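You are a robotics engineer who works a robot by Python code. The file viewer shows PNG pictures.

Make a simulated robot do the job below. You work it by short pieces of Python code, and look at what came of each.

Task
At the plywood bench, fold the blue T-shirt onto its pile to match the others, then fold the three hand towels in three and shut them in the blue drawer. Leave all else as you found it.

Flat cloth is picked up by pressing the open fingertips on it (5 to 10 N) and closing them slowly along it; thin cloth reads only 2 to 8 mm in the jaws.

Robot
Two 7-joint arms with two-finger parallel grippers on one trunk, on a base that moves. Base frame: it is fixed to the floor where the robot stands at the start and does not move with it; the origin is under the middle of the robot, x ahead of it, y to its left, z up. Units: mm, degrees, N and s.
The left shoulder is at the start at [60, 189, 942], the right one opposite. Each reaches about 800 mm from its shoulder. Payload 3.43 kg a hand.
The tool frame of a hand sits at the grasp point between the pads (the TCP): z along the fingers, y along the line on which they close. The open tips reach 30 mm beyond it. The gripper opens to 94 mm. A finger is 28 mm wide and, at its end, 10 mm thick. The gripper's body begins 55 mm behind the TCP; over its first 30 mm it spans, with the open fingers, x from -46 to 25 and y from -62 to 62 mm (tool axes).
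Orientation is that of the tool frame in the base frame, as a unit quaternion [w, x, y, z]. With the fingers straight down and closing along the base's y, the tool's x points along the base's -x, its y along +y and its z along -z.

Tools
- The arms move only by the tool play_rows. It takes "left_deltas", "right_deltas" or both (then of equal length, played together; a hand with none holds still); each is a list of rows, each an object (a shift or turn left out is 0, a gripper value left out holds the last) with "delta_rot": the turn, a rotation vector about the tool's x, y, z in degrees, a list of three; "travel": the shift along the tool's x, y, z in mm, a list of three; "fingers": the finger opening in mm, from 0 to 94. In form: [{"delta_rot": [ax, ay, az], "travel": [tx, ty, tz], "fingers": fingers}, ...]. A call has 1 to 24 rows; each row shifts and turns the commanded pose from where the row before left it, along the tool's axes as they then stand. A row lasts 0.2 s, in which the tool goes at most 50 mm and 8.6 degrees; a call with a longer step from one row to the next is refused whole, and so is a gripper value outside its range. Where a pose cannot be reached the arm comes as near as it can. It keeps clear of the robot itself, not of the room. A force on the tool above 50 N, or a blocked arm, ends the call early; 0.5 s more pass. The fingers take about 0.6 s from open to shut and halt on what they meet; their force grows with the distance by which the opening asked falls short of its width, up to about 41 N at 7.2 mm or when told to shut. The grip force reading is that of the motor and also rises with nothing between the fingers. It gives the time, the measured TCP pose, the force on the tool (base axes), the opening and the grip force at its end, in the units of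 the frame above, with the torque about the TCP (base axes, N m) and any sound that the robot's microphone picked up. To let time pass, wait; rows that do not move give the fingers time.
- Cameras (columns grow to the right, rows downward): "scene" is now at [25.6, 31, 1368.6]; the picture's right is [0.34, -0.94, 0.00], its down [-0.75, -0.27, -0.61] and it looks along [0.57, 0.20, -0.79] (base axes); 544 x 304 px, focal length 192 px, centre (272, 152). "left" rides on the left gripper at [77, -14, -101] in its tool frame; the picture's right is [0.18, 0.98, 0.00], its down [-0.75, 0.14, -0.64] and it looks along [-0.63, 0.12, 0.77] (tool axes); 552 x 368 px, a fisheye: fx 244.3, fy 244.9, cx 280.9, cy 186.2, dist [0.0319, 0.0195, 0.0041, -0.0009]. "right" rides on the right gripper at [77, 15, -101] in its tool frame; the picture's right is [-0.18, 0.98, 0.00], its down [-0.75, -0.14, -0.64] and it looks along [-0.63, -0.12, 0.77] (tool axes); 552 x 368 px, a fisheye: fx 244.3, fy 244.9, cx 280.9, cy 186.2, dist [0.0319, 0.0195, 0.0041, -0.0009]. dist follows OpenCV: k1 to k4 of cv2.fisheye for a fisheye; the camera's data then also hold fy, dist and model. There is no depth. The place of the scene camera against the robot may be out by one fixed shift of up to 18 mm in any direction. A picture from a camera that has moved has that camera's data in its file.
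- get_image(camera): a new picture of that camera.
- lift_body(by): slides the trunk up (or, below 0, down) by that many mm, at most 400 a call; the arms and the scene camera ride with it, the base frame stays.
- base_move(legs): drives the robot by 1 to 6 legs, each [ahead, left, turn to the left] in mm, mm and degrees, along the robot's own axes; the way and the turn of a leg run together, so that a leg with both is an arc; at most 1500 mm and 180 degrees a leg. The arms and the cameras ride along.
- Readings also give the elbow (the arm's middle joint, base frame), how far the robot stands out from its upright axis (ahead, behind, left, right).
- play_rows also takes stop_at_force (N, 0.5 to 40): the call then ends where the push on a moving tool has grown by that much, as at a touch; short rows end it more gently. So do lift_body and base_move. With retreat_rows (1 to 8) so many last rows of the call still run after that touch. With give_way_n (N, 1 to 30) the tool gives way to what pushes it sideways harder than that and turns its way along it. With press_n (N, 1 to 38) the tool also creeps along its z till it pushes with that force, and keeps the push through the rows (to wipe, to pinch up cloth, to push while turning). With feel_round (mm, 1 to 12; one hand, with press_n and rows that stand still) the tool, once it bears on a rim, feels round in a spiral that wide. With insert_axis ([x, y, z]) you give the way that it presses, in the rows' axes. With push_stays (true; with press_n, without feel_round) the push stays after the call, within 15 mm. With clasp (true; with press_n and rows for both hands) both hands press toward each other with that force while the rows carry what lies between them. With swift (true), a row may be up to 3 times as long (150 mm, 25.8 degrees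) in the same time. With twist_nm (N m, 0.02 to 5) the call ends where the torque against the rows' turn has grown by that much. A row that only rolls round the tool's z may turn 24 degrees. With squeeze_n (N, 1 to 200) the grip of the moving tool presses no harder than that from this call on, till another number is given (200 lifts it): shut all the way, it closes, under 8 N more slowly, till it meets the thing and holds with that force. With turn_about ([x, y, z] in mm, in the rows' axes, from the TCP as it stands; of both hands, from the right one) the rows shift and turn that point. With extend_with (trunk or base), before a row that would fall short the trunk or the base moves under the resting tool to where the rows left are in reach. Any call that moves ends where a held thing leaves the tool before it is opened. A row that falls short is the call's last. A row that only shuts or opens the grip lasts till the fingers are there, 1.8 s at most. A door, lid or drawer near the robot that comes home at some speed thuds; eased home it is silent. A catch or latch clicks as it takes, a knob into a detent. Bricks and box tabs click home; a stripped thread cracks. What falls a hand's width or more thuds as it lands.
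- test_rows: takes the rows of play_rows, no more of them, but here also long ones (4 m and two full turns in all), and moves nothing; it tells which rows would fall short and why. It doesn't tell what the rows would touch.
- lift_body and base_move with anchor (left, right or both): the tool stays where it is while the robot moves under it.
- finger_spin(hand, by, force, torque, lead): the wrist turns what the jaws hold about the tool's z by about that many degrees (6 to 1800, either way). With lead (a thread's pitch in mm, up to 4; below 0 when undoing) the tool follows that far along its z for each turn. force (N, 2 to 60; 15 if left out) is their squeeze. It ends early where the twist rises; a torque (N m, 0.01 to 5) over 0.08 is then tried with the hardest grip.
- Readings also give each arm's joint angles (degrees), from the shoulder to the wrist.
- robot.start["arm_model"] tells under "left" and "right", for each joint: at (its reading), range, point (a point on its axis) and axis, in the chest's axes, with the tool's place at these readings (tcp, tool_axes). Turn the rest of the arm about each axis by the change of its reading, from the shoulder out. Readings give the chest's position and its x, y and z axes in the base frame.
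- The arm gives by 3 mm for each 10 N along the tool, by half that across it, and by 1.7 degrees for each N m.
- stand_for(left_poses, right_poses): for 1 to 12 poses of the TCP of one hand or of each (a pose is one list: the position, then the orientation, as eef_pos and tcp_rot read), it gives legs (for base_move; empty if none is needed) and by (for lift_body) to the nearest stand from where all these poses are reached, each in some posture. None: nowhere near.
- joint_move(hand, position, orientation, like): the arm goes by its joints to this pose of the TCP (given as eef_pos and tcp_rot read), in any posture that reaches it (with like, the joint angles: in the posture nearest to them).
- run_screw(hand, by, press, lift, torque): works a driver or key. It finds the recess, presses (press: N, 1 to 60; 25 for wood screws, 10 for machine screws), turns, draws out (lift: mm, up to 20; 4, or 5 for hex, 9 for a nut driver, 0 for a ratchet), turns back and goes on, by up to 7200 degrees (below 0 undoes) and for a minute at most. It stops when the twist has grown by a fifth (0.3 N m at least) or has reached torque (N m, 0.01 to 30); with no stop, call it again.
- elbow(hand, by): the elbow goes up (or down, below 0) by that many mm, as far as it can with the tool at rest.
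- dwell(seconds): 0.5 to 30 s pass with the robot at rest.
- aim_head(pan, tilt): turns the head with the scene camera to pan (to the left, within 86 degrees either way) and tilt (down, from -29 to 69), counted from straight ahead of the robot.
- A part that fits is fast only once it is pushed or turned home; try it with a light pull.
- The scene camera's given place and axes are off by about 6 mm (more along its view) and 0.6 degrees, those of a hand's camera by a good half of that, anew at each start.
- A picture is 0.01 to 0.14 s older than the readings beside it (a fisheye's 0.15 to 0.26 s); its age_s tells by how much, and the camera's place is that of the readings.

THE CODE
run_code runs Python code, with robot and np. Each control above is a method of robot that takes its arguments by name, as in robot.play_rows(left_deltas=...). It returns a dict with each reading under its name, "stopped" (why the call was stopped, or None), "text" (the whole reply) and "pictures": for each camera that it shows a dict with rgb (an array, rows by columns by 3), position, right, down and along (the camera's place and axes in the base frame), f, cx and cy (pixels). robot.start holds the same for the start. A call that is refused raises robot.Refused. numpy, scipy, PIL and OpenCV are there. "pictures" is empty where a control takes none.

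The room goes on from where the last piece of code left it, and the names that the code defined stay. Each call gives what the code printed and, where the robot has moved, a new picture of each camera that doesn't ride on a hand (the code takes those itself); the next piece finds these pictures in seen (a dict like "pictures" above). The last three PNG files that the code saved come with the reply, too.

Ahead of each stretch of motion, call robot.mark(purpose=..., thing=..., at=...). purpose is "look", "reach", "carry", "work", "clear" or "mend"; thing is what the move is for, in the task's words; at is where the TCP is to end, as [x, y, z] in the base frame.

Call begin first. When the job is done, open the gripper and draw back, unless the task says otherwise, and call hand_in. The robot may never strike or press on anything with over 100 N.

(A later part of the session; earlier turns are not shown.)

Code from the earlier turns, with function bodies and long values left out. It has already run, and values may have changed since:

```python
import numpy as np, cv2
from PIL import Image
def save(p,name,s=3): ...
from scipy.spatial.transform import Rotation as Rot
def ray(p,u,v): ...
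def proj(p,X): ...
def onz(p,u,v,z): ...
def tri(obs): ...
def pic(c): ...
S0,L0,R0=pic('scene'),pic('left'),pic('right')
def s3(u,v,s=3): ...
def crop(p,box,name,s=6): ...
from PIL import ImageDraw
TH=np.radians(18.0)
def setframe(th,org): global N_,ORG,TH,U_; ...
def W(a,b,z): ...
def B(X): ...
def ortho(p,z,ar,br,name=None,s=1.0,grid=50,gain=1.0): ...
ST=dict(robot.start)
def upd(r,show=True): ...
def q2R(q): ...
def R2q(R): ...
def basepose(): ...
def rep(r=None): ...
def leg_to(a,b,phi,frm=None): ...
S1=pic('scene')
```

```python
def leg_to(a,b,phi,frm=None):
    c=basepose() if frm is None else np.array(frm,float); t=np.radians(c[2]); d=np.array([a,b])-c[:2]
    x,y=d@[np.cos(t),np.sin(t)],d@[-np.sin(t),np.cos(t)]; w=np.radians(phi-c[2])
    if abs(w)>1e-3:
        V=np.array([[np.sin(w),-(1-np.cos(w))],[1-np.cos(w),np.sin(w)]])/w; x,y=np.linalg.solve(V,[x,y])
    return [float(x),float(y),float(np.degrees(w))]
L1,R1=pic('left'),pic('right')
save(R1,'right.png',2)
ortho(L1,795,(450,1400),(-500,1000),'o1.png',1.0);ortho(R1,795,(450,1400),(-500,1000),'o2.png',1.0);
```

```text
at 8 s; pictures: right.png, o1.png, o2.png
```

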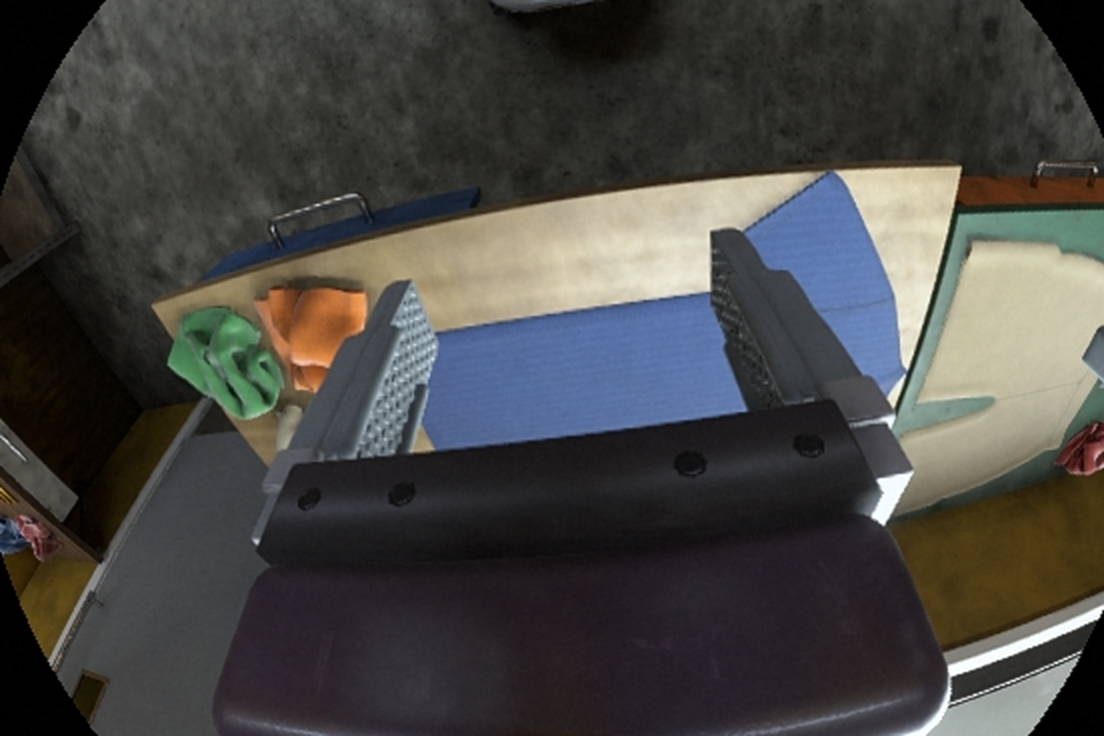

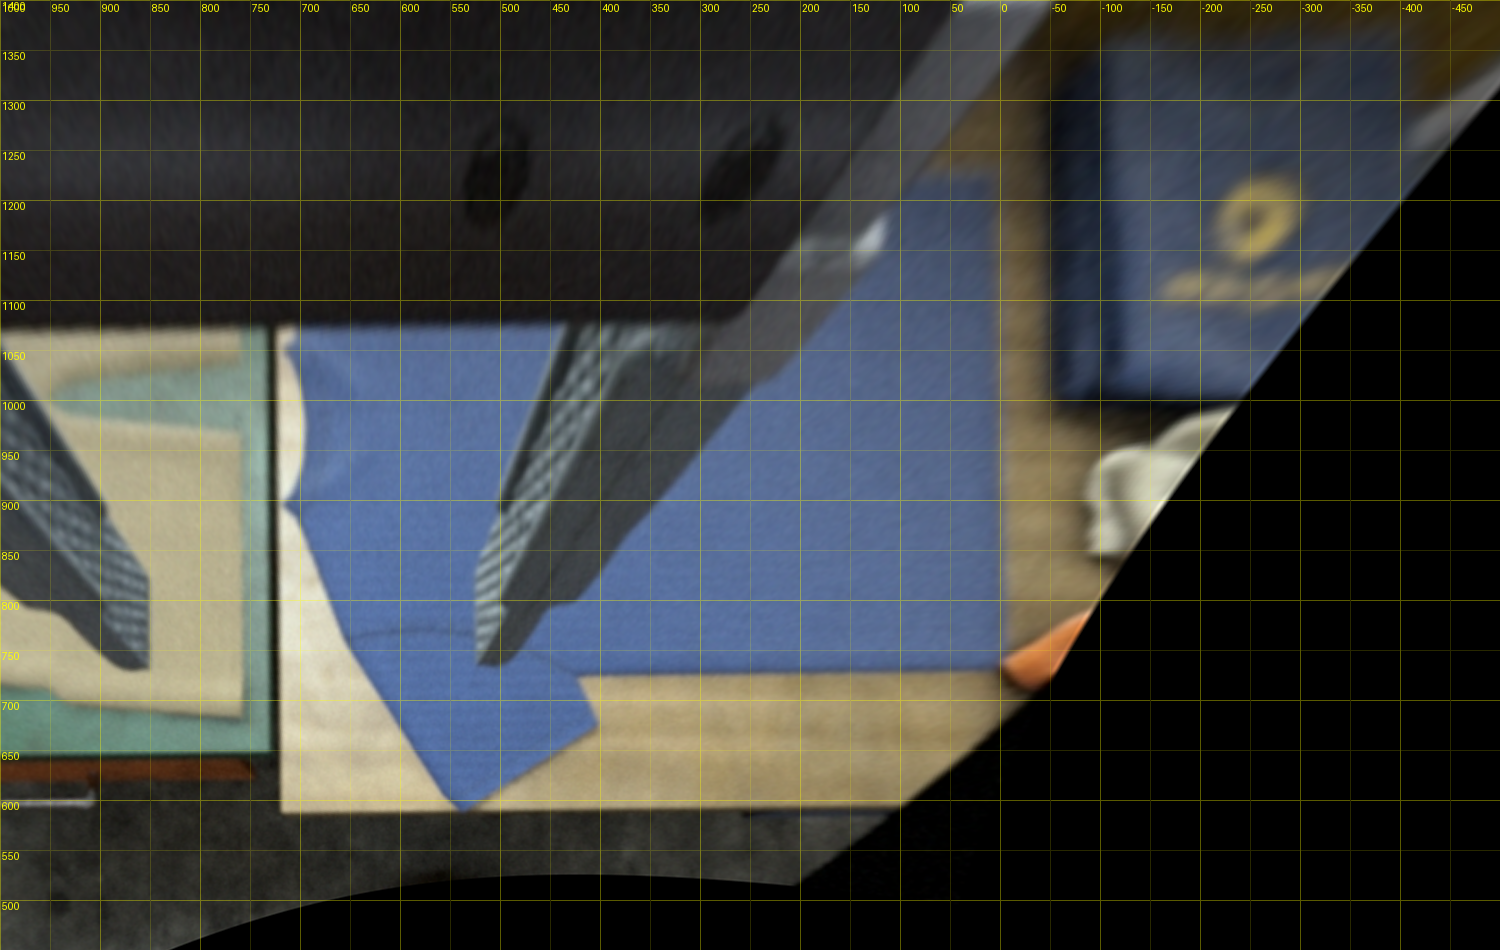

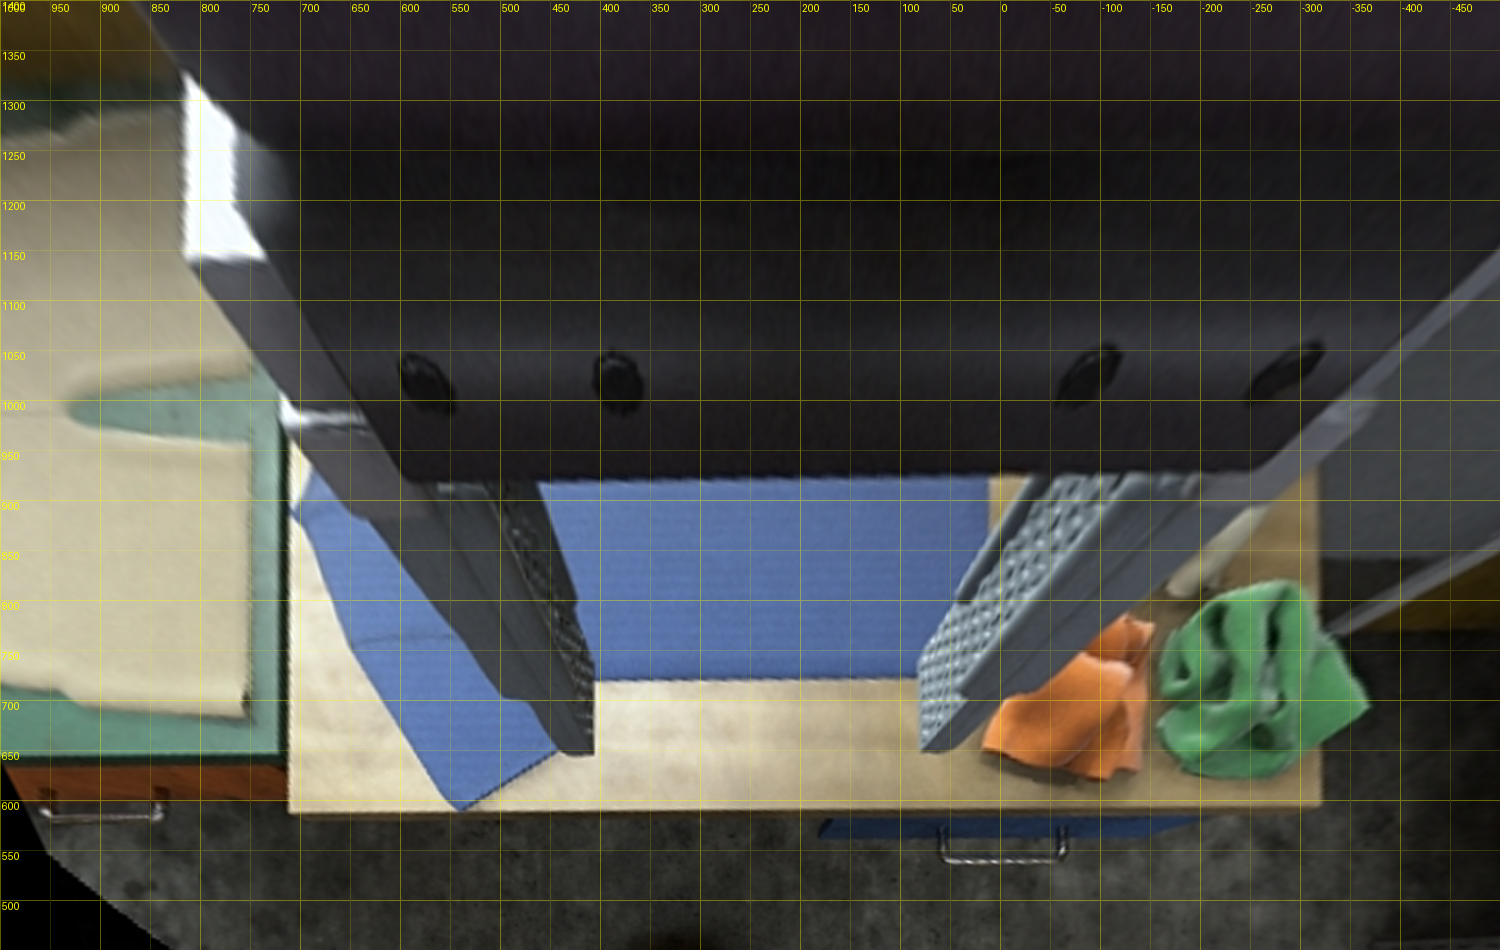

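```python
from scipy.optimize import least_squares
from scipy.interpolate import CubicSpline, PchipInterpolator
from scipy.spatial.transform import Slerp
setframe(np.radians(18.4),(0,0))
def fixs(p):
    p=dict(p); r=np.array(p['right']); f=np.cross([0,0,1.],r); f/=np.linalg.norm(f)
    p['position']=np.array(p['position'])+25.5*r+4*f; return p
_pic=pic
def pic(c):
    p=robot.get_image(camera=c)['pictures'][c]
    return fixs(p) if c=='scene' else p
S0,S1=fixs(S0),fixs(S1)
def Rz(d): return Rot.from_euler('z',d,degrees=True).as_matrix()
def RW(): return Rz(np.degrees(TH))
RD=np.diag([-1.,1,-1])
def ori(yaw=0,ta=0,tb=0):
    # yaw about vertical; then lean: fingers point toward +a by ta, toward +b by tb (bench frame)
    v=np.array([tb,-ta,0.]); return Rot.from_rotvec(v,degrees=True).as_matrix()@Rz(yaw)@RD
def cur(h): return B(ST[h+'_eef_pos']), RW().T@q2R(ST[h+'_tcp_rot'])
AM=robot.start['arm_model']
def fk(h,q,pts=False):
    m=AM[h]; R=np.eye(3); t=np.zeros(3); P=[]
    for i in range(7):
        p=np.array(m['point'][i]); P.append(R@p+t)
        Ri=Rot.from_rotvec(np.array(m['axis'][i])/np.linalg.norm(m['axis'][i])*np.radians(q[i]-m['at'][i])).as_matrix()
        t=t+R@(p-Ri@p); R=R@Ri
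    out=(R@np.array(m['tcp'])+t, R@np.array(m['tool_axes']).T)
    return out+(np.array(P),) if pts else out
def ik(h,p,R,base=None,cz=None,q0=None):
    base=basepose() if base is None else base; cz=ST['chest position'][2] if cz is None else cz
    Rb=Rz(base[2]); pc=Rb.T@(np.array(p,float)-np.array([base[0],base[1],cz])); Rc=Rb.T@R
    rg=np.array(AM[h]['range']); q0=np.array(ST[h+'_joint angles'] if q0 is None else q0,float); q0=np.clip(q0,rg[:,0]+.01,rg[:,1]-.01)
    def f(q):
        a,b=fk(h,q); return np.r_[a-pc,Rot.from_matrix(b@Rc.T).as_rotvec(degrees=True)*4,(q-q0)*0.003]
    s=least_squares(f,q0,bounds=(rg[:,0],rg[:,1]))
    return s.x.round(0), round(float(np.linalg.norm(s.fun[:3])),1), round(float(np.linalg.norm(s.fun[3:6])/4),1)
def torows(h,poses):
    p,R=cur(h); rows=[]
    for P,Q,w in poses:
        row={'travel':[float(x) for x in R.T@(P-p)],'delta_rot':[float(x) for x in Rot.from_matrix(R.T@Q).as_rotvec(degrees=True)]}
        if w is not None: row['fingers']=float(np.clip(w,0,94))
        rows.append(row); p,R=P,Q
    return rows
def dense(h,way,M=200):
    # way: list of (pos, R or None, width or None); smooth path by waypoint index
    p,R=cur(h); Ps=[p]; Rs=[R]; ws=[WID[h]]
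    for w in way:
        Ps.append(np.array(w[0],float) if w[0] is not None else Ps[-1]); Rs.append(w[1] if len(w)>1 and w[1] is not None else Rs[-1]); ws.append(w[2] if len(w)>2 and w[2] is not None else ws[-1])
    return np.array(Ps),Rs,np.array(ws,float)
WID={'left':94.,'right':94.}
def plan(L=None,R=None,v=45,wv=7.8,n=None,ease=True):
    D={h:dense(h,w) for h,w in (('left',L),('right',R)) if w is not None}
    K=len(next(iter(D.values()))[0]); assert all(len(d[0])==K for d in D.values())
    seg=np.zeros(K-1)
    for Ps,Rs,ws in D.values():
        for i in range(K-1): seg[i]=max(seg[i],np.linalg.norm(Ps[i+1]-Ps[i])/v,np.degrees(Rot.from_matrix(Rs[i].T@Rs[i+1]).magnitude())/wv,1e-2)
    T=np.r_[0,np.cumsum(seg)]; F={}
    for h,(Ps,Rs,ws) in D.items(): F[h]=(PchipInterpolator(T,Ps),Slerp(T,Rot.from_matrix(np.array(Rs))),ws)
    tt=np.linspace(0,T[-1],400); c=np.zeros(399)
    for h,(fp,fr,ws) in F.items():
        rr=fr(tt); c=np.maximum(c,np.maximum(np.linalg.norm(np.diff(fp(tt),axis=0),axis=1)/v,np.degrees((rr[:-1].inv()*rr[1:]).magnitude())/wv))
    C=np.r_[0,np.cumsum(c+1e-9)]
    if n is None: n=int(np.ceil(C[-1]+(1 if ease and C[-1]>2 else 0)))
    n=max(n,1); wgt=np.ones(n)
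    if ease and n>=3: wgt[0]=wgt[-1]=0.5
    s=np.cumsum(wgt)/wgt.sum()*C[-1]; ts=np.clip(np.interp(s,C,tt),0,T[-1]); out={}
    for h,(fp,fr,ws) in F.items():
        chg=np.ptp(ws)>0
        out[h]=[(fp(t),fr(t).as_matrix(),float(np.interp(t,T,ws)) if chg else None) for t in ts]
    return out
def test(P):
    n=len(next(iter(P.values()))); st=int(np.ceil(n/24)); idx=sorted(set(list(range(n-1,-1,-st))))
    r=robot.test_rows(**{h+'_deltas':torows(h,[v[i] for i in idx]) for h,v in P.items()}); print(r['text'])
def play(P,show=True,**kw):
    n=len(next(iter(P.values()))); k=int(np.ceil(n/24)); m=int(np.ceil(n/k))
    for i in range(0,n,m):
        r=robot.play_rows(**{h+'_deltas':torows(h,v[i:i+m]) for h,v in P.items()},**kw); upd(r,False)
        for h,v in P.items():
            ws=[x[2] for x in v[i:i+m] if x[2] is not None]
            if ws: WID[h]=ws[-1]
        if r.get('stopped'): break
    if show:
        rep(r)
        for h,v in P.items():
            p,R=cur(h); print('   err',h,(p-v[-1][0]).round(1),np.degrees(Rot.from_matrix(R@v[-1][1].T).as_rotvec()).round(1))
    return r
def mark(pu,th,at): robot.mark(purpose=pu,thing=th,at=[float(x) for x in W(*at)])
rep()
for h in ('left','right'): print(ik(h,*cur(h)))
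ZB=795
for d in (500,530,545,560,580):
  print(d,[ (cz,ik('left',[60+d,189,ZB+30],ori(-90),base=[0,0,0],cz=cz)[1:]) for cz in (1130,1180,1230)])
P=plan(L=[((618,533,ZB+30+70),ori(-90),36)],R=[((743,25,ZB+30+90),ori(90),36)]); print(len(P['left'])); test(P)
print(ik('left',(618,533,ZB+30),ori(-90)),ik('right',(743,25,ZB+30),ori(90)))
print(ori(-90),ori(90))
```

```text
left ab z [ 609.5  660.9 1120.9] F [-0.1, 0.1, 0.1] w 94.0 g 0.1 q [20, 26, -3, 102, 0, 55, -20]
right ab z [ 508.8  274.1 1158.9] F [0.4, 0.0, 0.3] w 94.0 g 0.0 q [-24, 4, 5, 116, 0, 55, 24]
t 7.5 base [1.692e+02 3.387e+02 1.000e-01] chest z 1181.0
(array([ 19.,  26.,  -3., 102.,   0.,  55., -19.]), 0.0, 0.0)
(array([-24.,   6.,   0., 119.,  -0.,  55.,  24.]), 0.0, 0.0)
500 [(1130, (0.0, 0.0)), (1180, (0.0, 0.0)), (1230, (0.0, 0.0))]
530 [(1130, (0.0, 0.0)), (1180, (0.0, 0.0)), (1230, (0.0, 0.0))]
545 [(1130, (0.0, 0.0)), (1180, (0.0, 0.0)), (1230, (0.0, 0.0))]
560 [(1130, (0.0, 0.0)), (1180, (0.0, 0.0)), (1230, (3.0, 0.8))]
580 [(1130, (6.1, 2.2)), (1180, (7.1, 2.3)), (1230, (12.2, 3.2))]
13
every row is in reach
(array([  1.,  57.,  14.,  95.,   0.,  13., -91.]), 0.0, 0.0) (array([  14.,   80.,    1.,   56.,   -0.,   43., -104.]), 0.0, 0.0)
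[[-2.22044605e-16  1.00000000e+00  0.00000000e+00]
 [ 1.00000000e+00  2.22044605e-16  0.00000000e+00]
 [ 0.00000000e+00  0.00000000e+00 -1.00000000e+00]] [[-2.22044605e-16 -1.00000000e+00  0.00000000e+00]
 [-1.00000000e+00  2.22044605e-16  0.00000000e+00]
 [ 0.00000000e+00  0.00000000e+00 -1.00000000e+00]]
at 8 s; pictures: scene
```

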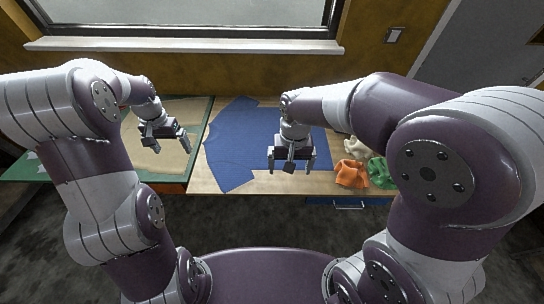

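```python
mark('reach','blue T-shirt: near sleeve and hem corner',(622,528,ZB+30))
P=plan(L=[((622,528,ZB+30+80),ori(-90),40)],R=[((745,26,ZB+30+90),ori(90),40)])
play(P)
S2,L2,R2=pic('scene'),pic('left'),pic('right')
def two(a,b,name,s=1.5):
    im=np.hstack([a['rgb'],b['rgb']]); I=Image.fromarray(im); I.resize((int(I.width*s),int(I.height*s)),Image.LANCZOS).save(name)
two(L2,R2,'hands.png'); save(S2,'scene.png'); ortho(S2,795,(450,1400),(-500,1000),'o1.png',1.0);
```

```text
left ab z [620.8 527.5 906.8] F [-0.1, 0.0, -0.1] w 38.9 g 0.2 q [1, 44, 12, 103, 1, 20, -92]
right ab z [744.   25.9 915.3] F [0.5, 0.0, 0.2] w 38.9 g 0.1 q [13, 64, 5, 63, 0, 48, -104]
t 12.1 base [1.692e+02 3.387e+02 1.000e-01] chest z 1181.0
  | left joints allow a turn about the tool's z of: [80.0, -260.0] / right joints allow a turn about the tool's z of: [270.0, -70.0]
   err left [-1.2 -0.5  1.8] [-0.3 -0.2 -0. ]
   err right [-1.  -0.1  0.3] [ 0.3  0.  -0.1]
at 12 s; pictures: scene, hands.png, scene.png, o1.png
```

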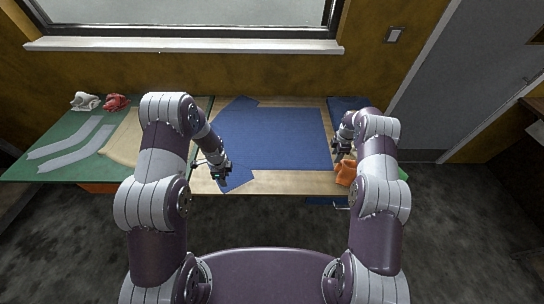

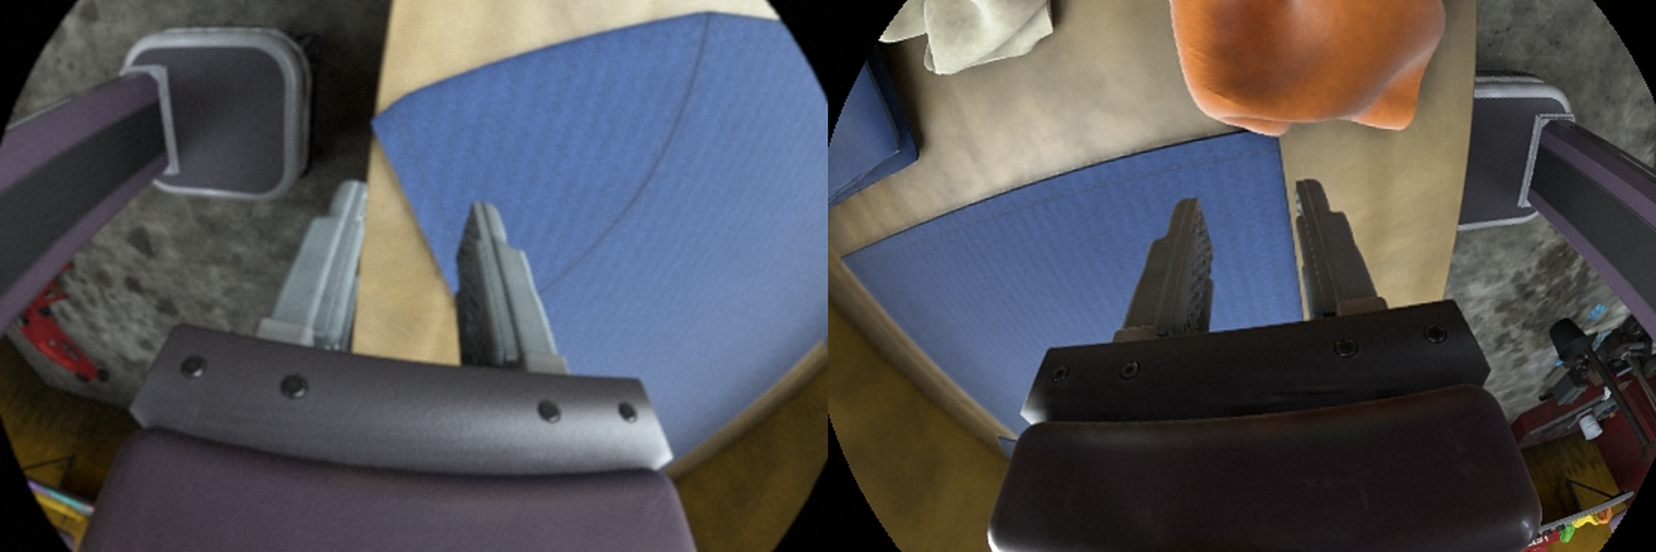

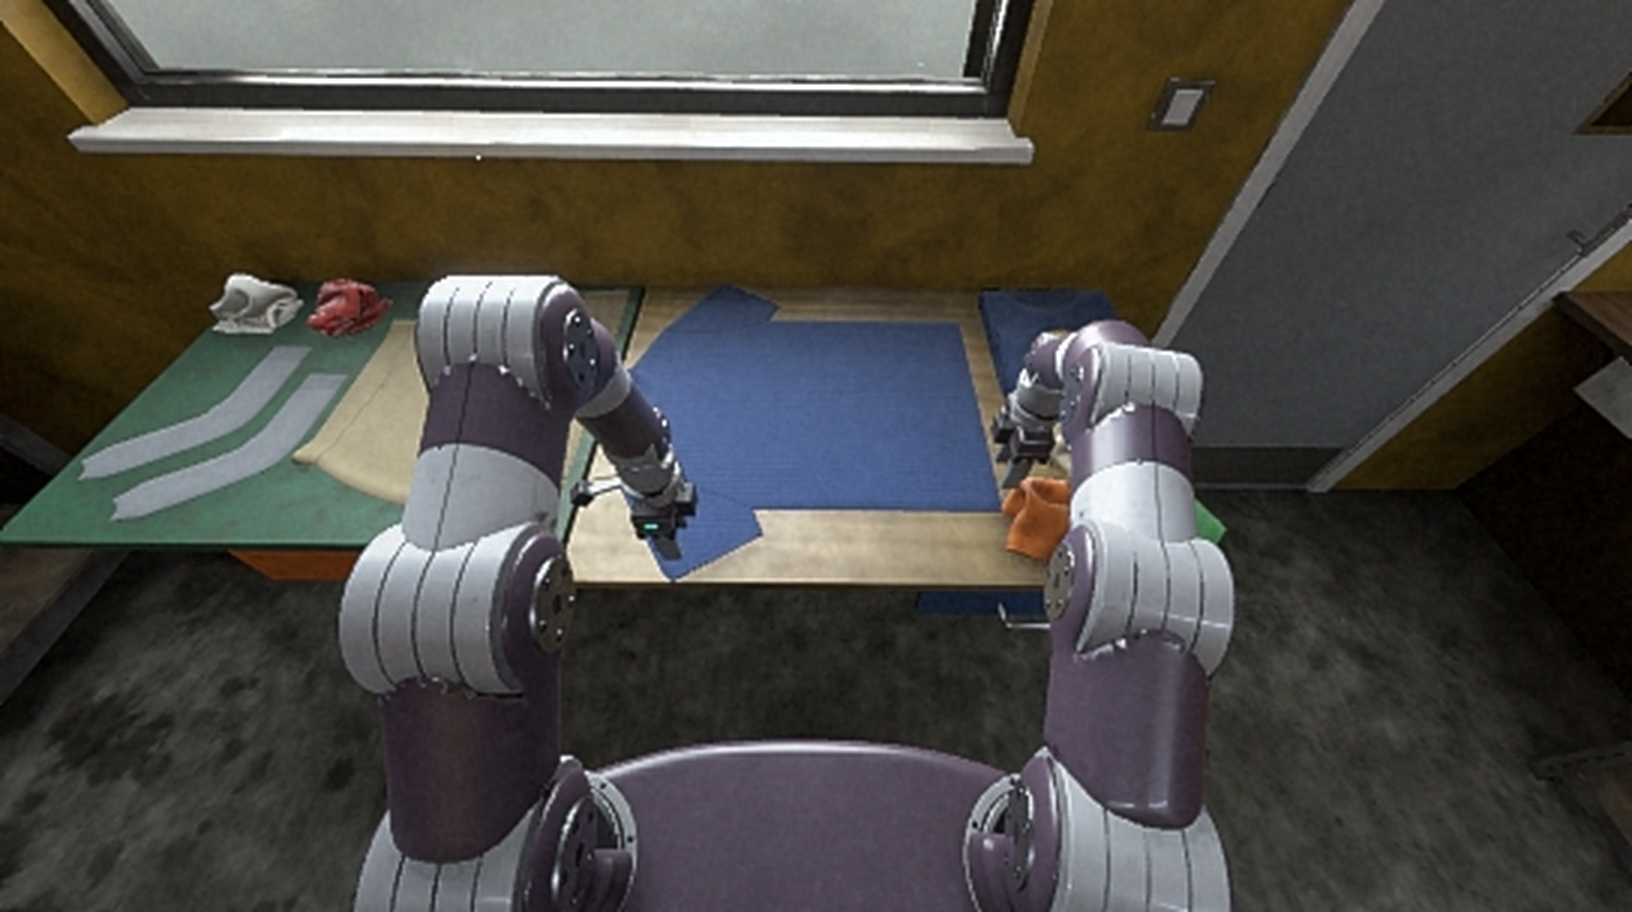

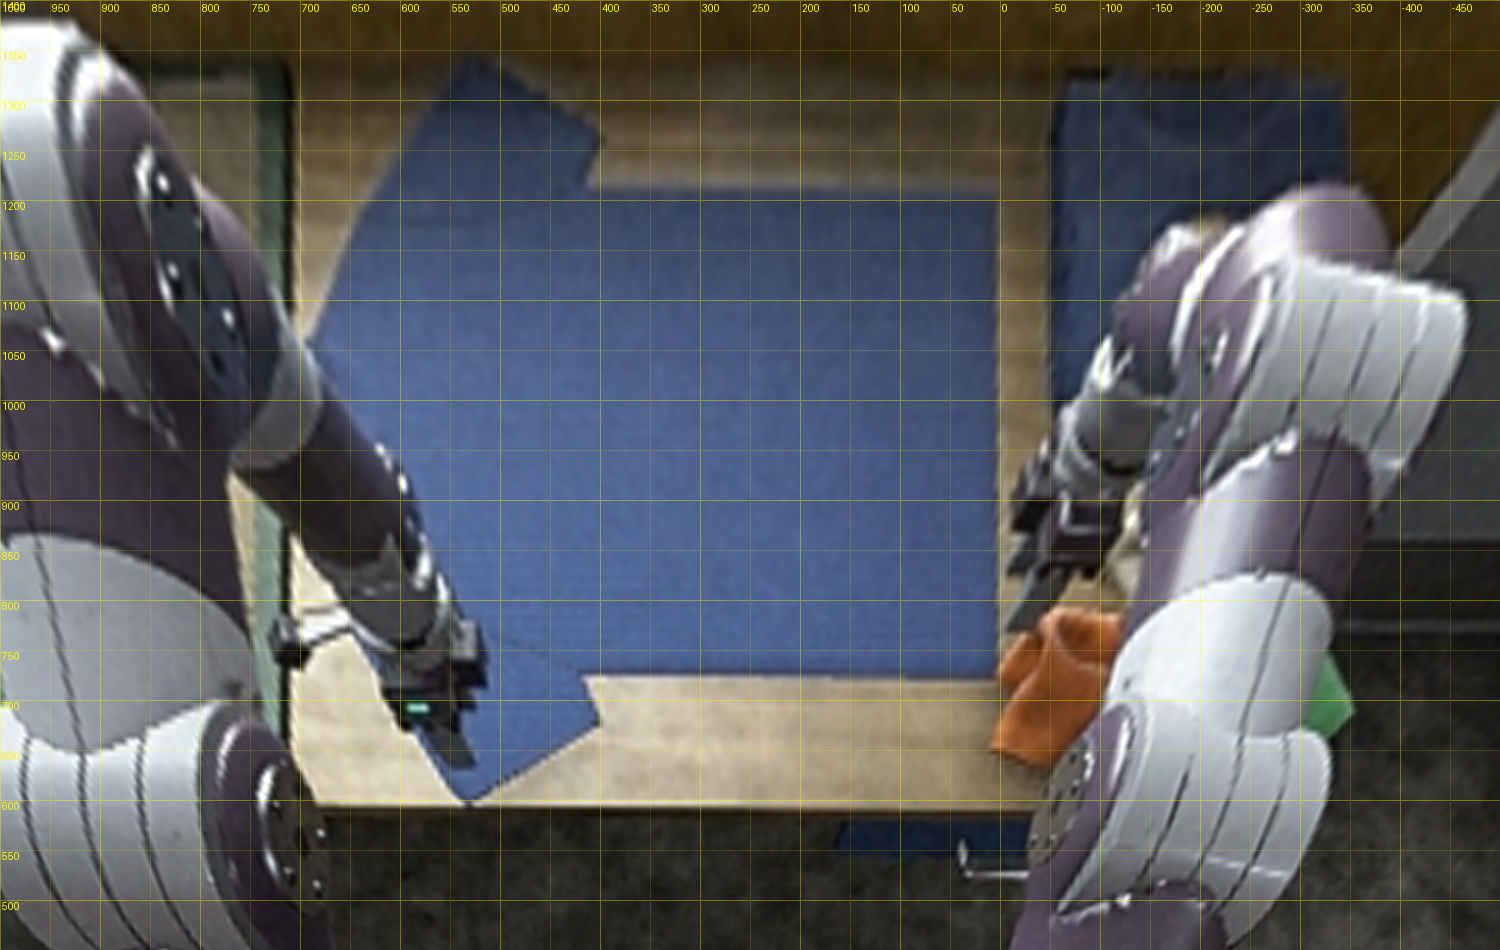

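```python
bp=basepose()
def triB(obs):
    X,e=tri(obs); return B(X).round(1),e
for nm,l,r_ in (('col FL',(165,68),(695,205)),('col FR',(175,172),(715,117))):
    X,e=triB([(L2,*s3(*l,1.5)),(R2,*s3(*r_,1.5))]); print(nm,X-[bp[0],bp[1],0],e)
for z in (150,200,250,300): print('base front',z,[ (B(onz(L2,*s3(u,v,1.5),z))-[bp[0],bp[1],0]).round().tolist() for u,v in ((308,110),(220,29),(230,195))])
# column edges higher up
for u,v in ((0,190),(0,295),(0,135)):
    o,d=ray(L2,*s3(u,v,1.5)); o=B(o); d=RW().T@d
    print((u,v),[(o+d*(bp[0]+x-o[0])/d[0]-[bp[0],bp[1],0]).round().tolist() for x in (-120,-80,-40)])
print('sleeve tip',triB([(L2,*s3(372,123,1.5)),(R1,*s3(832,172,2))]))
print('hem corner',B(onz(R2,*s3(1279-828,133,1.5),795)),'far',B(onz(R2,*s3(842-828,259,1.5),795)))
def ortho2(ps,z,boxes,name,s=3,grid=10):
    ims=[]
    for p,(ar,br) in zip(ps,boxes):
        ortho(p,z,ar,br,'/tmp/_t.png',s,grid); ims.append(np.array(Image.open('/tmp/_t.png')))
    H=max(i.shape[0] for i in ims); Image.fromarray(np.hstack([np.pad(i,((0,H-i.shape[0]),(0,6),(0,0))) for i in ims])).save(name)
ortho2([L2,R2],795,[((570,800),(400,640)),((670,900),(-100,140))],'o1.png',3,20)
ortho2([S0,S2,L1],830,[((900,1380),(-400,20))]*3,'o2.png',1.3,50)
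crop(R2,(0,0,120,200),'c1.png',5)
```

```text
col FL [-106.56501327  124.58005922  248.2       ] [4.7, 4.7]
col FR [-107.96501327 -128.61994078  255.4       ] [2.9, 2.9]
base front 150 [[214.0, 20.0, 150.0], [-12.0, 201.0, 150.0], [-8.0, -239.0, 150.0]]
base front 200 [[227.0, 34.0, 200.0], [14.0, 205.0, 200.0], [18.0, -210.0, 200.0]]
base front 250 [[240.0, 49.0, 250.0], [41.0, 209.0, 250.0], [44.0, -180.0, 250.0]]
base front 300 [[253.0, 63.0, 300.0], [67.0, 212.0, 300.0], [70.0, -151.0, 300.0]]
(0, 190) [[-120.0, 57.0, 690.0], [-80.0, 72.0, 713.0], [-40.0, 87.0, 736.0]]
(0, 295) [[-120.0, -70.0, 769.0], [-80.0, -46.0, 786.0], [-40.0, -22.0, 803.0]]
(0, 135) [[-120.0, 126.0, 658.0], [-80.0, 136.0, 683.0], [-40.0, 146.0, 709.0]]
sleeve tip (array([592.3, 539.3, 793.2]), [3.2, 3.2])
hem corner [724.18438092  19.93809939 795.        ] far [1215.97395372   14.73126043  795.        ]
at 12 s; pictures: _t.png, o2.png, c1.png
```

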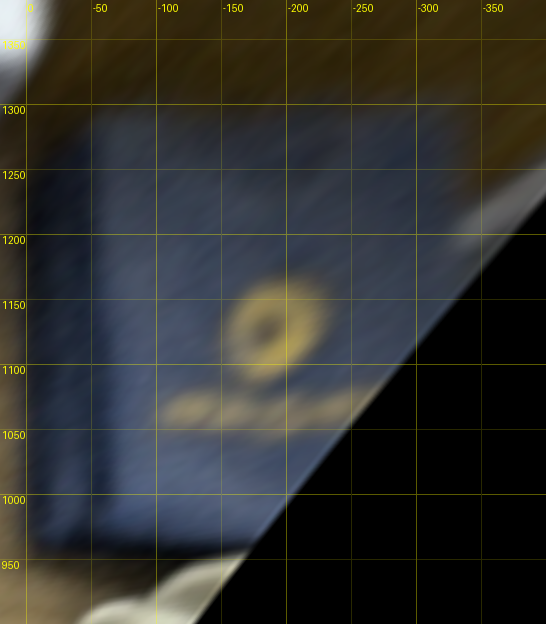

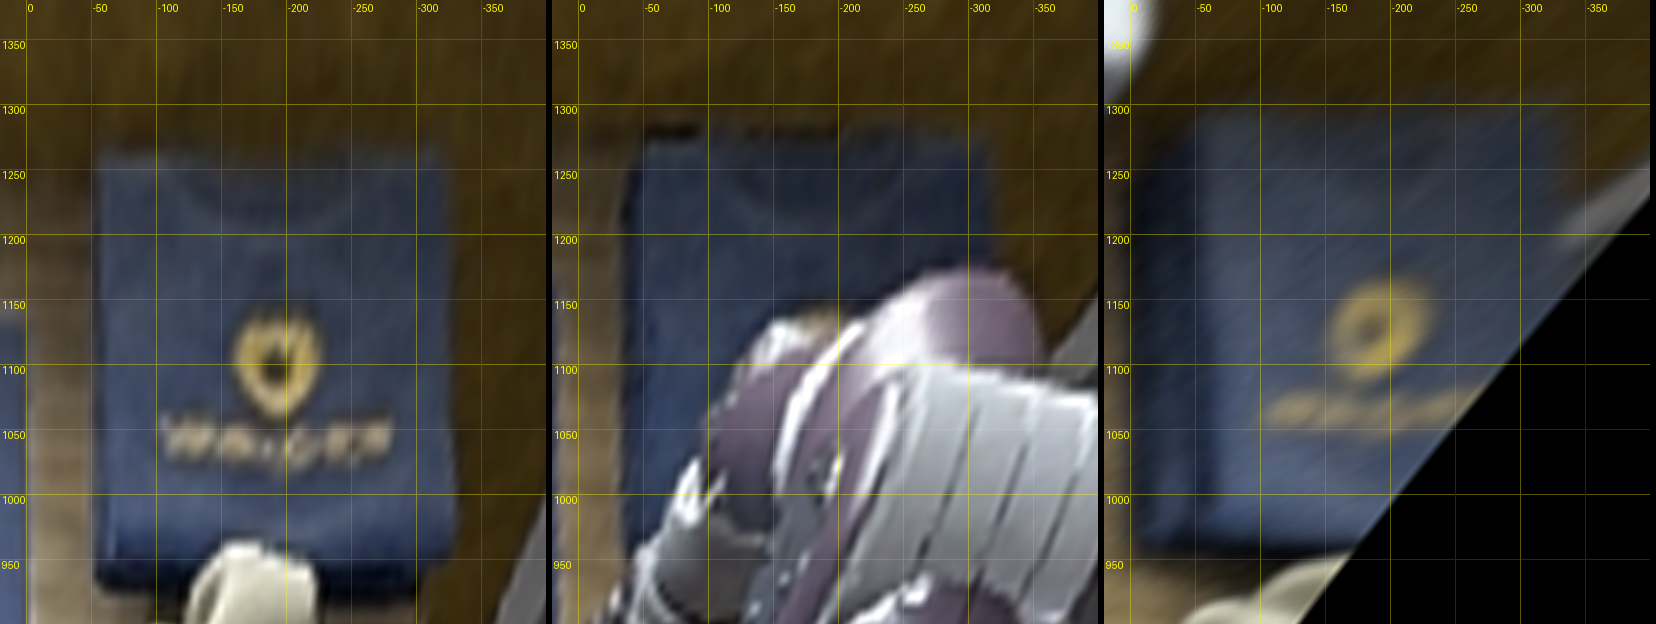

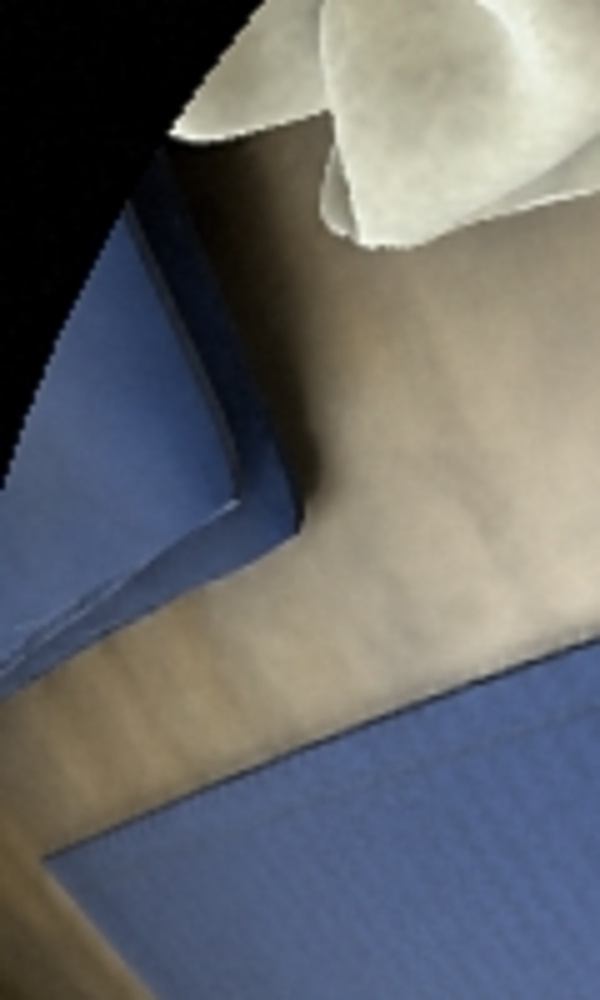

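```python
def orthoI(p,z,ar,br,s=1.0,grid=50,gain=1.0,marks=()):
    im=ortho(p,z,ar,br,None,s,grid,gain)
    I=Image.fromarray(im).convert('RGBA'); O=Image.new('RGBA',I.size,(0,0,0,0)); d=ImageDraw.Draw(O)
    if grid:
        for a in range(int(np.ceil(ar[0]/grid))*grid,int(ar[1])+1,grid):
            y=(ar[1]-a)*s; d.line([(0,y),(I.width,y)],fill=(255,255,0,90 if a%100==0 else 40)); d.text((2,y),str(a),fill=(255,255,0,255))
        for b in range(int(np.ceil(br[0]/grid))*grid,int(br[1])+1,grid):
            x=(br[1]-b)*s; d.line([(x,0),(x,I.height)],fill=(255,255,0,90 if b%100==0 else 40)); d.text((x+2,2),str(b),fill=(255,255,0,255))
    for a,b in marks:
        x,y=(br[1]-b)*s,(ar[1]-a)*s; d.ellipse([x-3,y-3,x+3,y+3],outline=(255,0,0,255))
    return np.array(Image.alpha_composite(I,O).convert('RGB'))
def hs(ims,name):
    H=max(i.shape[0] for i in ims); Image.fromarray(np.hstack([np.pad(i,((0,H-i.shape[0]),(0,6),(0,0))) for i in ims])).save(name)
def ortho2(ps,z,boxes,name,s=3,grid=10): hs([orthoI(p,z,ar,br,s,grid) for p,(ar,br) in zip(ps,boxes)],name)
ortho2([L2,R2],795,[((570,800),(400,640)),((670,900),(-100,140))],'o1.png',3,20)
def tooloverlay(p,h,w=None,s=3,tip=30):
    P=np.array(ST[h+'_eef_pos']); R=q2R(ST[h+'_tcp_rot']); w=ST[h+'_gripper_width'] if w is None else w
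    I=Image.fromarray(p['rgb']).resize((552*s,368*s),Image.BICUBIC); d=ImageDraw.Draw(I)
    for sg in (-1,1):
        pts=[(14,sg*w/2,tip),(-14,sg*w/2,tip),(-14,sg*w/2,0),(14,sg*w/2,0),(14,sg*w/2,tip),(14,sg*(w/2+10),tip)]
        uv=(proj(p,P+np.array(pts)@R.T)+.5)*s-.5; d.line([tuple(x) for x in uv],fill=(255,0,0))
    return np.array(I)
hs([tooloverlay(L2,'left')[250:750,550:1200],tooloverlay(R2,'right')[250:750,550:1200]],'c1.png')
```

```text
at 12 s; pictures: o1.png, c1.png
```

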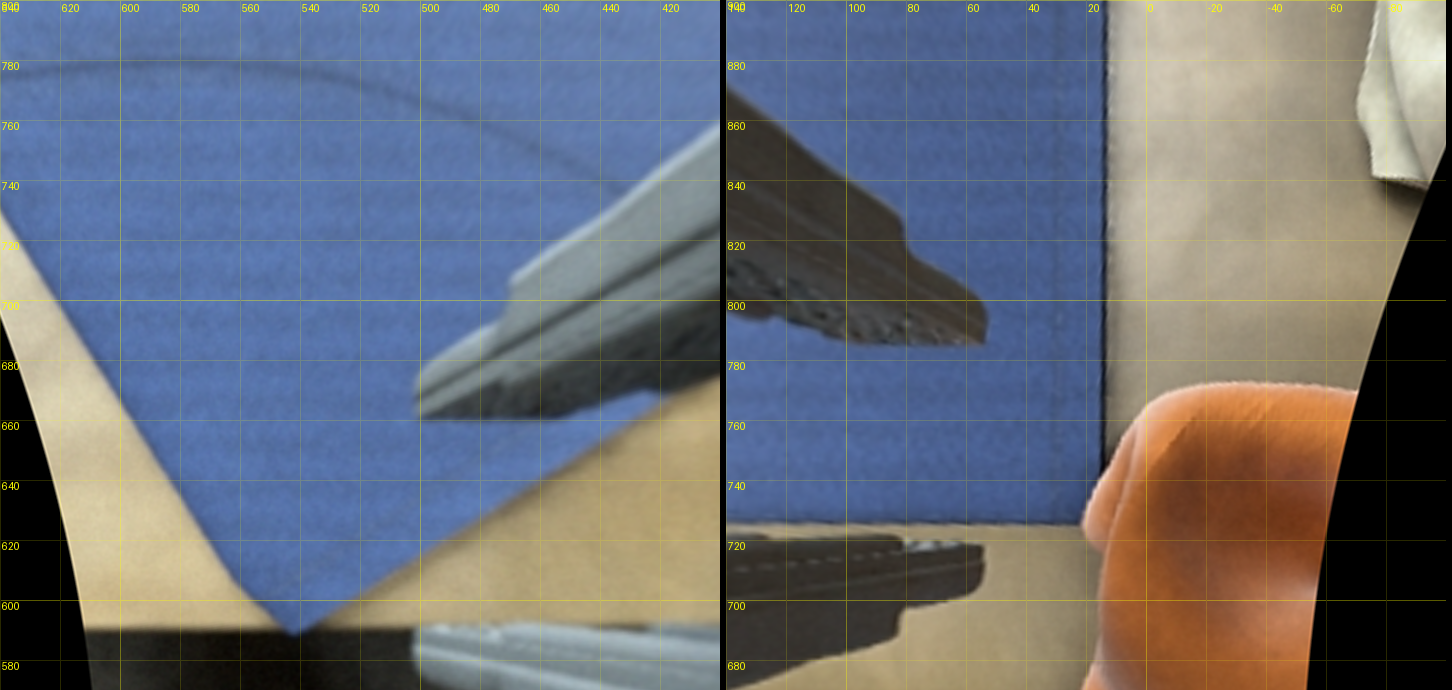

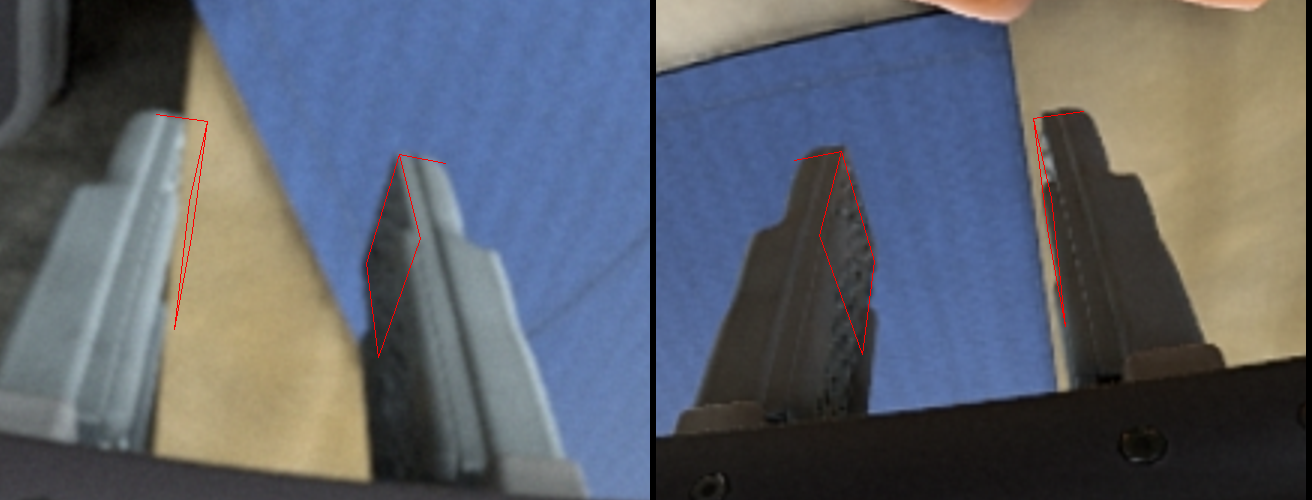

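```python
def pinch(hands,press=7,step=4,shift=None,show=True,wait=3):
    # press the tips down, then shut slowly; shift: TCP travel (bench frame) spread over the shutting
    n=max(int(np.ceil(WID[h]/step)) for h in hands); kw={}
    for h in hands:
        p,R=cur(h); t=R.T@np.array(shift[h],float)/n if shift and h in shift else np.zeros(3)
        kw[h+'_deltas']=[{} for _ in range(wait)]+[{'fingers':float(WID[h]*(1-(i+1)/n)),'travel':[float(t[0]),float(t[1]),0.]} for i in range(n)]+[{'fingers':0.}]
    r=robot.play_rows(**kw,press_n=press)
    for h in hands: WID[h]=0.
    return upd(r,show)
def look(name='hands.png',s=1.5):
    global Sx,Lx,Rx
    Sx,Lx,Rx=pic('scene'),pic('left'),pic('right'); two(Lx,Rx,name,s)
P=plan(L=[((626,540,833),ori(-90),40)],R=[((751,38,833),ori(90),40)],v=35)
play(P)
mark('work','blue T-shirt: pinch the near side',(626,540,825))
r=robot.play_rows(left_deltas=[{}]*4,right_deltas=[{}]*4,press_n=7); upd(r)
look()
```

```text
left ab z [626.3 539.8 832.4] F [-0.2, -0.5, 0.5] w 38.9 g 0.1 q [2, 56, 14, 94, -1, 16, -92]
right ab z [750.9  38.1 833.8] F [1.1, 0.0, 1.8] w 38.9 g 0.0 q [12, 76, 5, 54, 0, 44, -102]
t 13.4 base [1.692e+02 3.387e+02 1.000e-01] chest z 1181.1
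  | left joints allow a turn about the tool's z of: [80.0, -260.0] / right joints allow a turn about the tool's z of: [270.0, -70.0]
   err left [ 0.3 -0.2 -0.6] [ 0.1  0.4 -0. ]
   err right [-0.1  0.1  0.8] [-0.2 -0.1 -0.2]
left ab z [626.2 539.7 831.3] F [-0.1, 0.4, 7.8] w 38.9 g 0.0 q [2, 56, 14, 94, -1, 16, -92]
right ab z [751.1  38.  833.2] F [-1.2, 0.2, 6.9] w 38.9 g 0.1 q [12, 77, 5, 53, 0, 45, -102]
t 14.4 base [1.692e+02 3.387e+02 1.000e-01] chest z 1181.2
  | left joints allow a turn about the tool's z of: [80.0, -260.0] / right joints allow a turn about the tool's z of: [270.0, -70.0]
at 14 s; pictures: scene, hands.png
```

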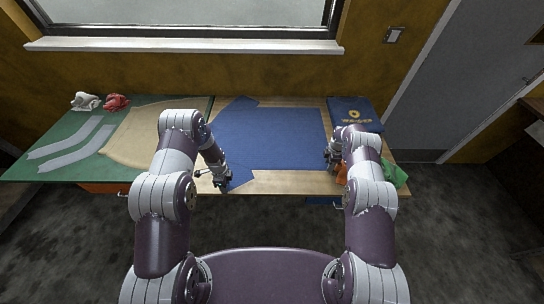

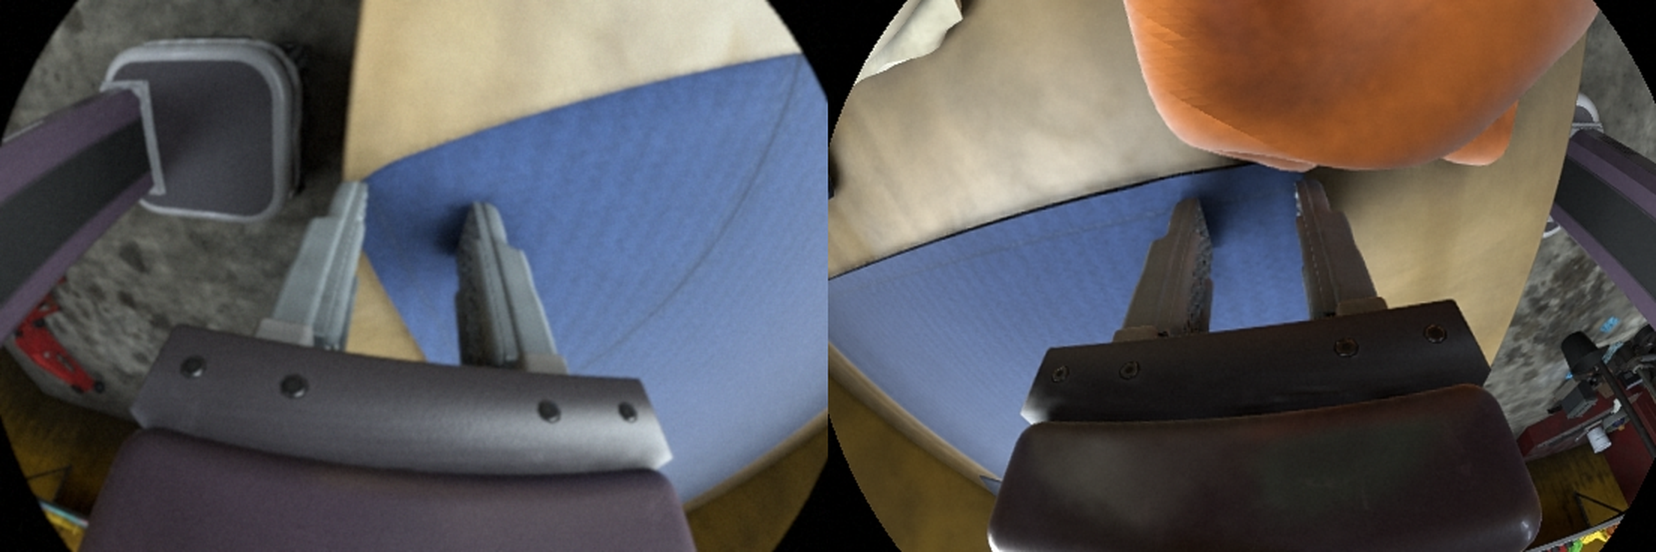

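```python
ZB=801; ZT=833
r=pinch(['left','right'],wait=0)
look()
```

```text
left ab z [626.4 539.8 831.5] F [0.5, 0.3, 6.3] w 3.5 g 41.3 q [2, 56, 15, 94, -1, 15, -91]
right ab z [752.5  37.8 833.4] F [1.1, 1.4, 7.9] w 3.8 g 41.0 q [12, 77, 5, 53, 0, 45, -102]
t 18.8 base [1.692e+02 3.387e+02 1.000e-01] chest z 1181.1
  | left joints allow a turn about the tool's z of: [80.0, -260.0] / right joints allow a turn about the tool's z of: [270.0, -70.0]
at 19 s; pictures: scene, hands.png
```

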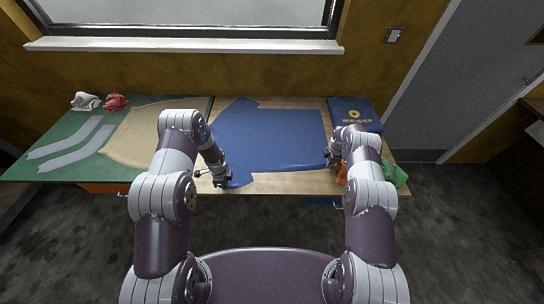

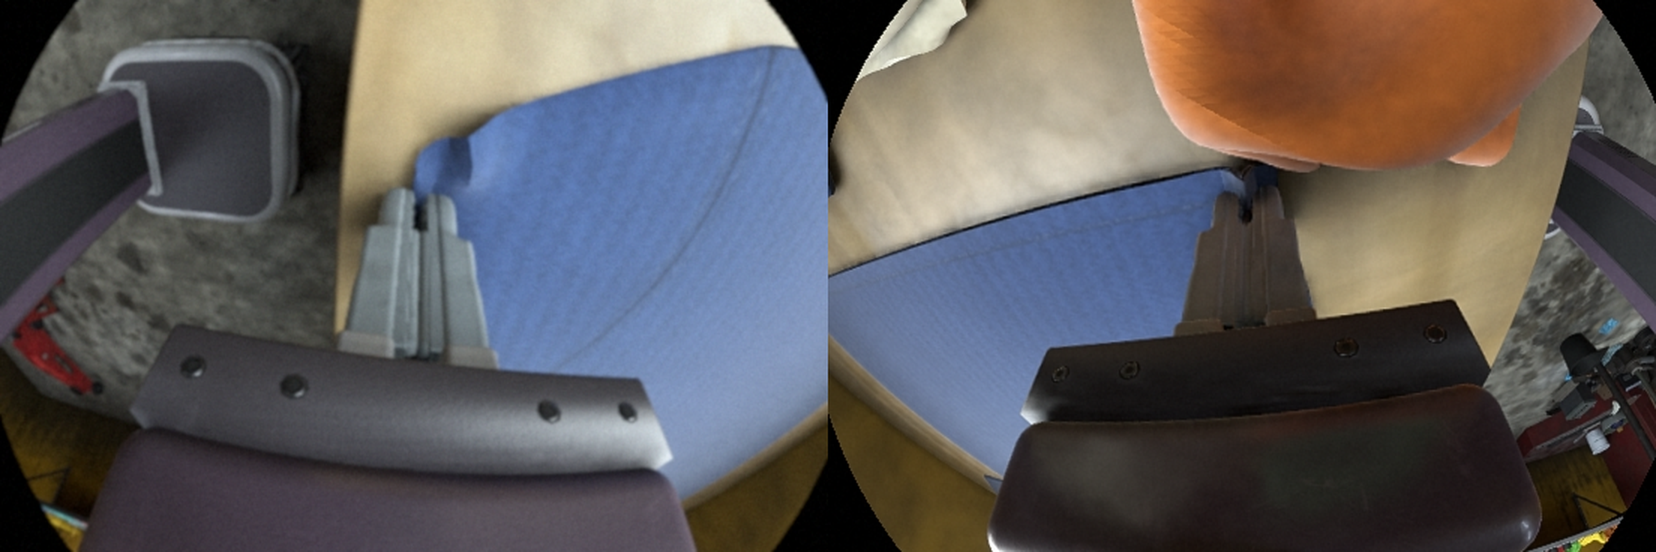

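```python
mark('work','blue T-shirt: draw it nearer by its near side',(505,540,890))
P=plan(L=[((595,540,865),),((503,540,888),)],R=[((724,40,860),),((634,40,870),)],v=28)
play(P)
look()
ortho(Sx,803,(450,1400),(-400,800),'o1.png',1.0);
```

```text
left ab z [503.4 539.6 886.2] F [0.4, -0.1, -0.4] w 3.5 g 41.2 q [3, 32, 30, 118, -8, 1, -85]
right ab z [632.8  40.4 867.6] F [0.8, 0.7, 0.0] w 3.8 g 41.0 q [15, 49, 21, 88, 0, 22, -105]
t 21.0 base [1.692e+02 3.387e+02 1.000e-01] chest z 1181.2
  | left joints allow a turn about the tool's z of: [240.0, -260.0] / right joints allow a turn about the tool's z of: [270.0, -60.0]
   err left [ 0.4 -0.4 -1.8] [-0.2  0.4  0. ]
   err right [-1.2  0.4 -2.4] [ 0.2  0.5 -0. ]
at 21 s; pictures: scene, hands.png, o1.png
```

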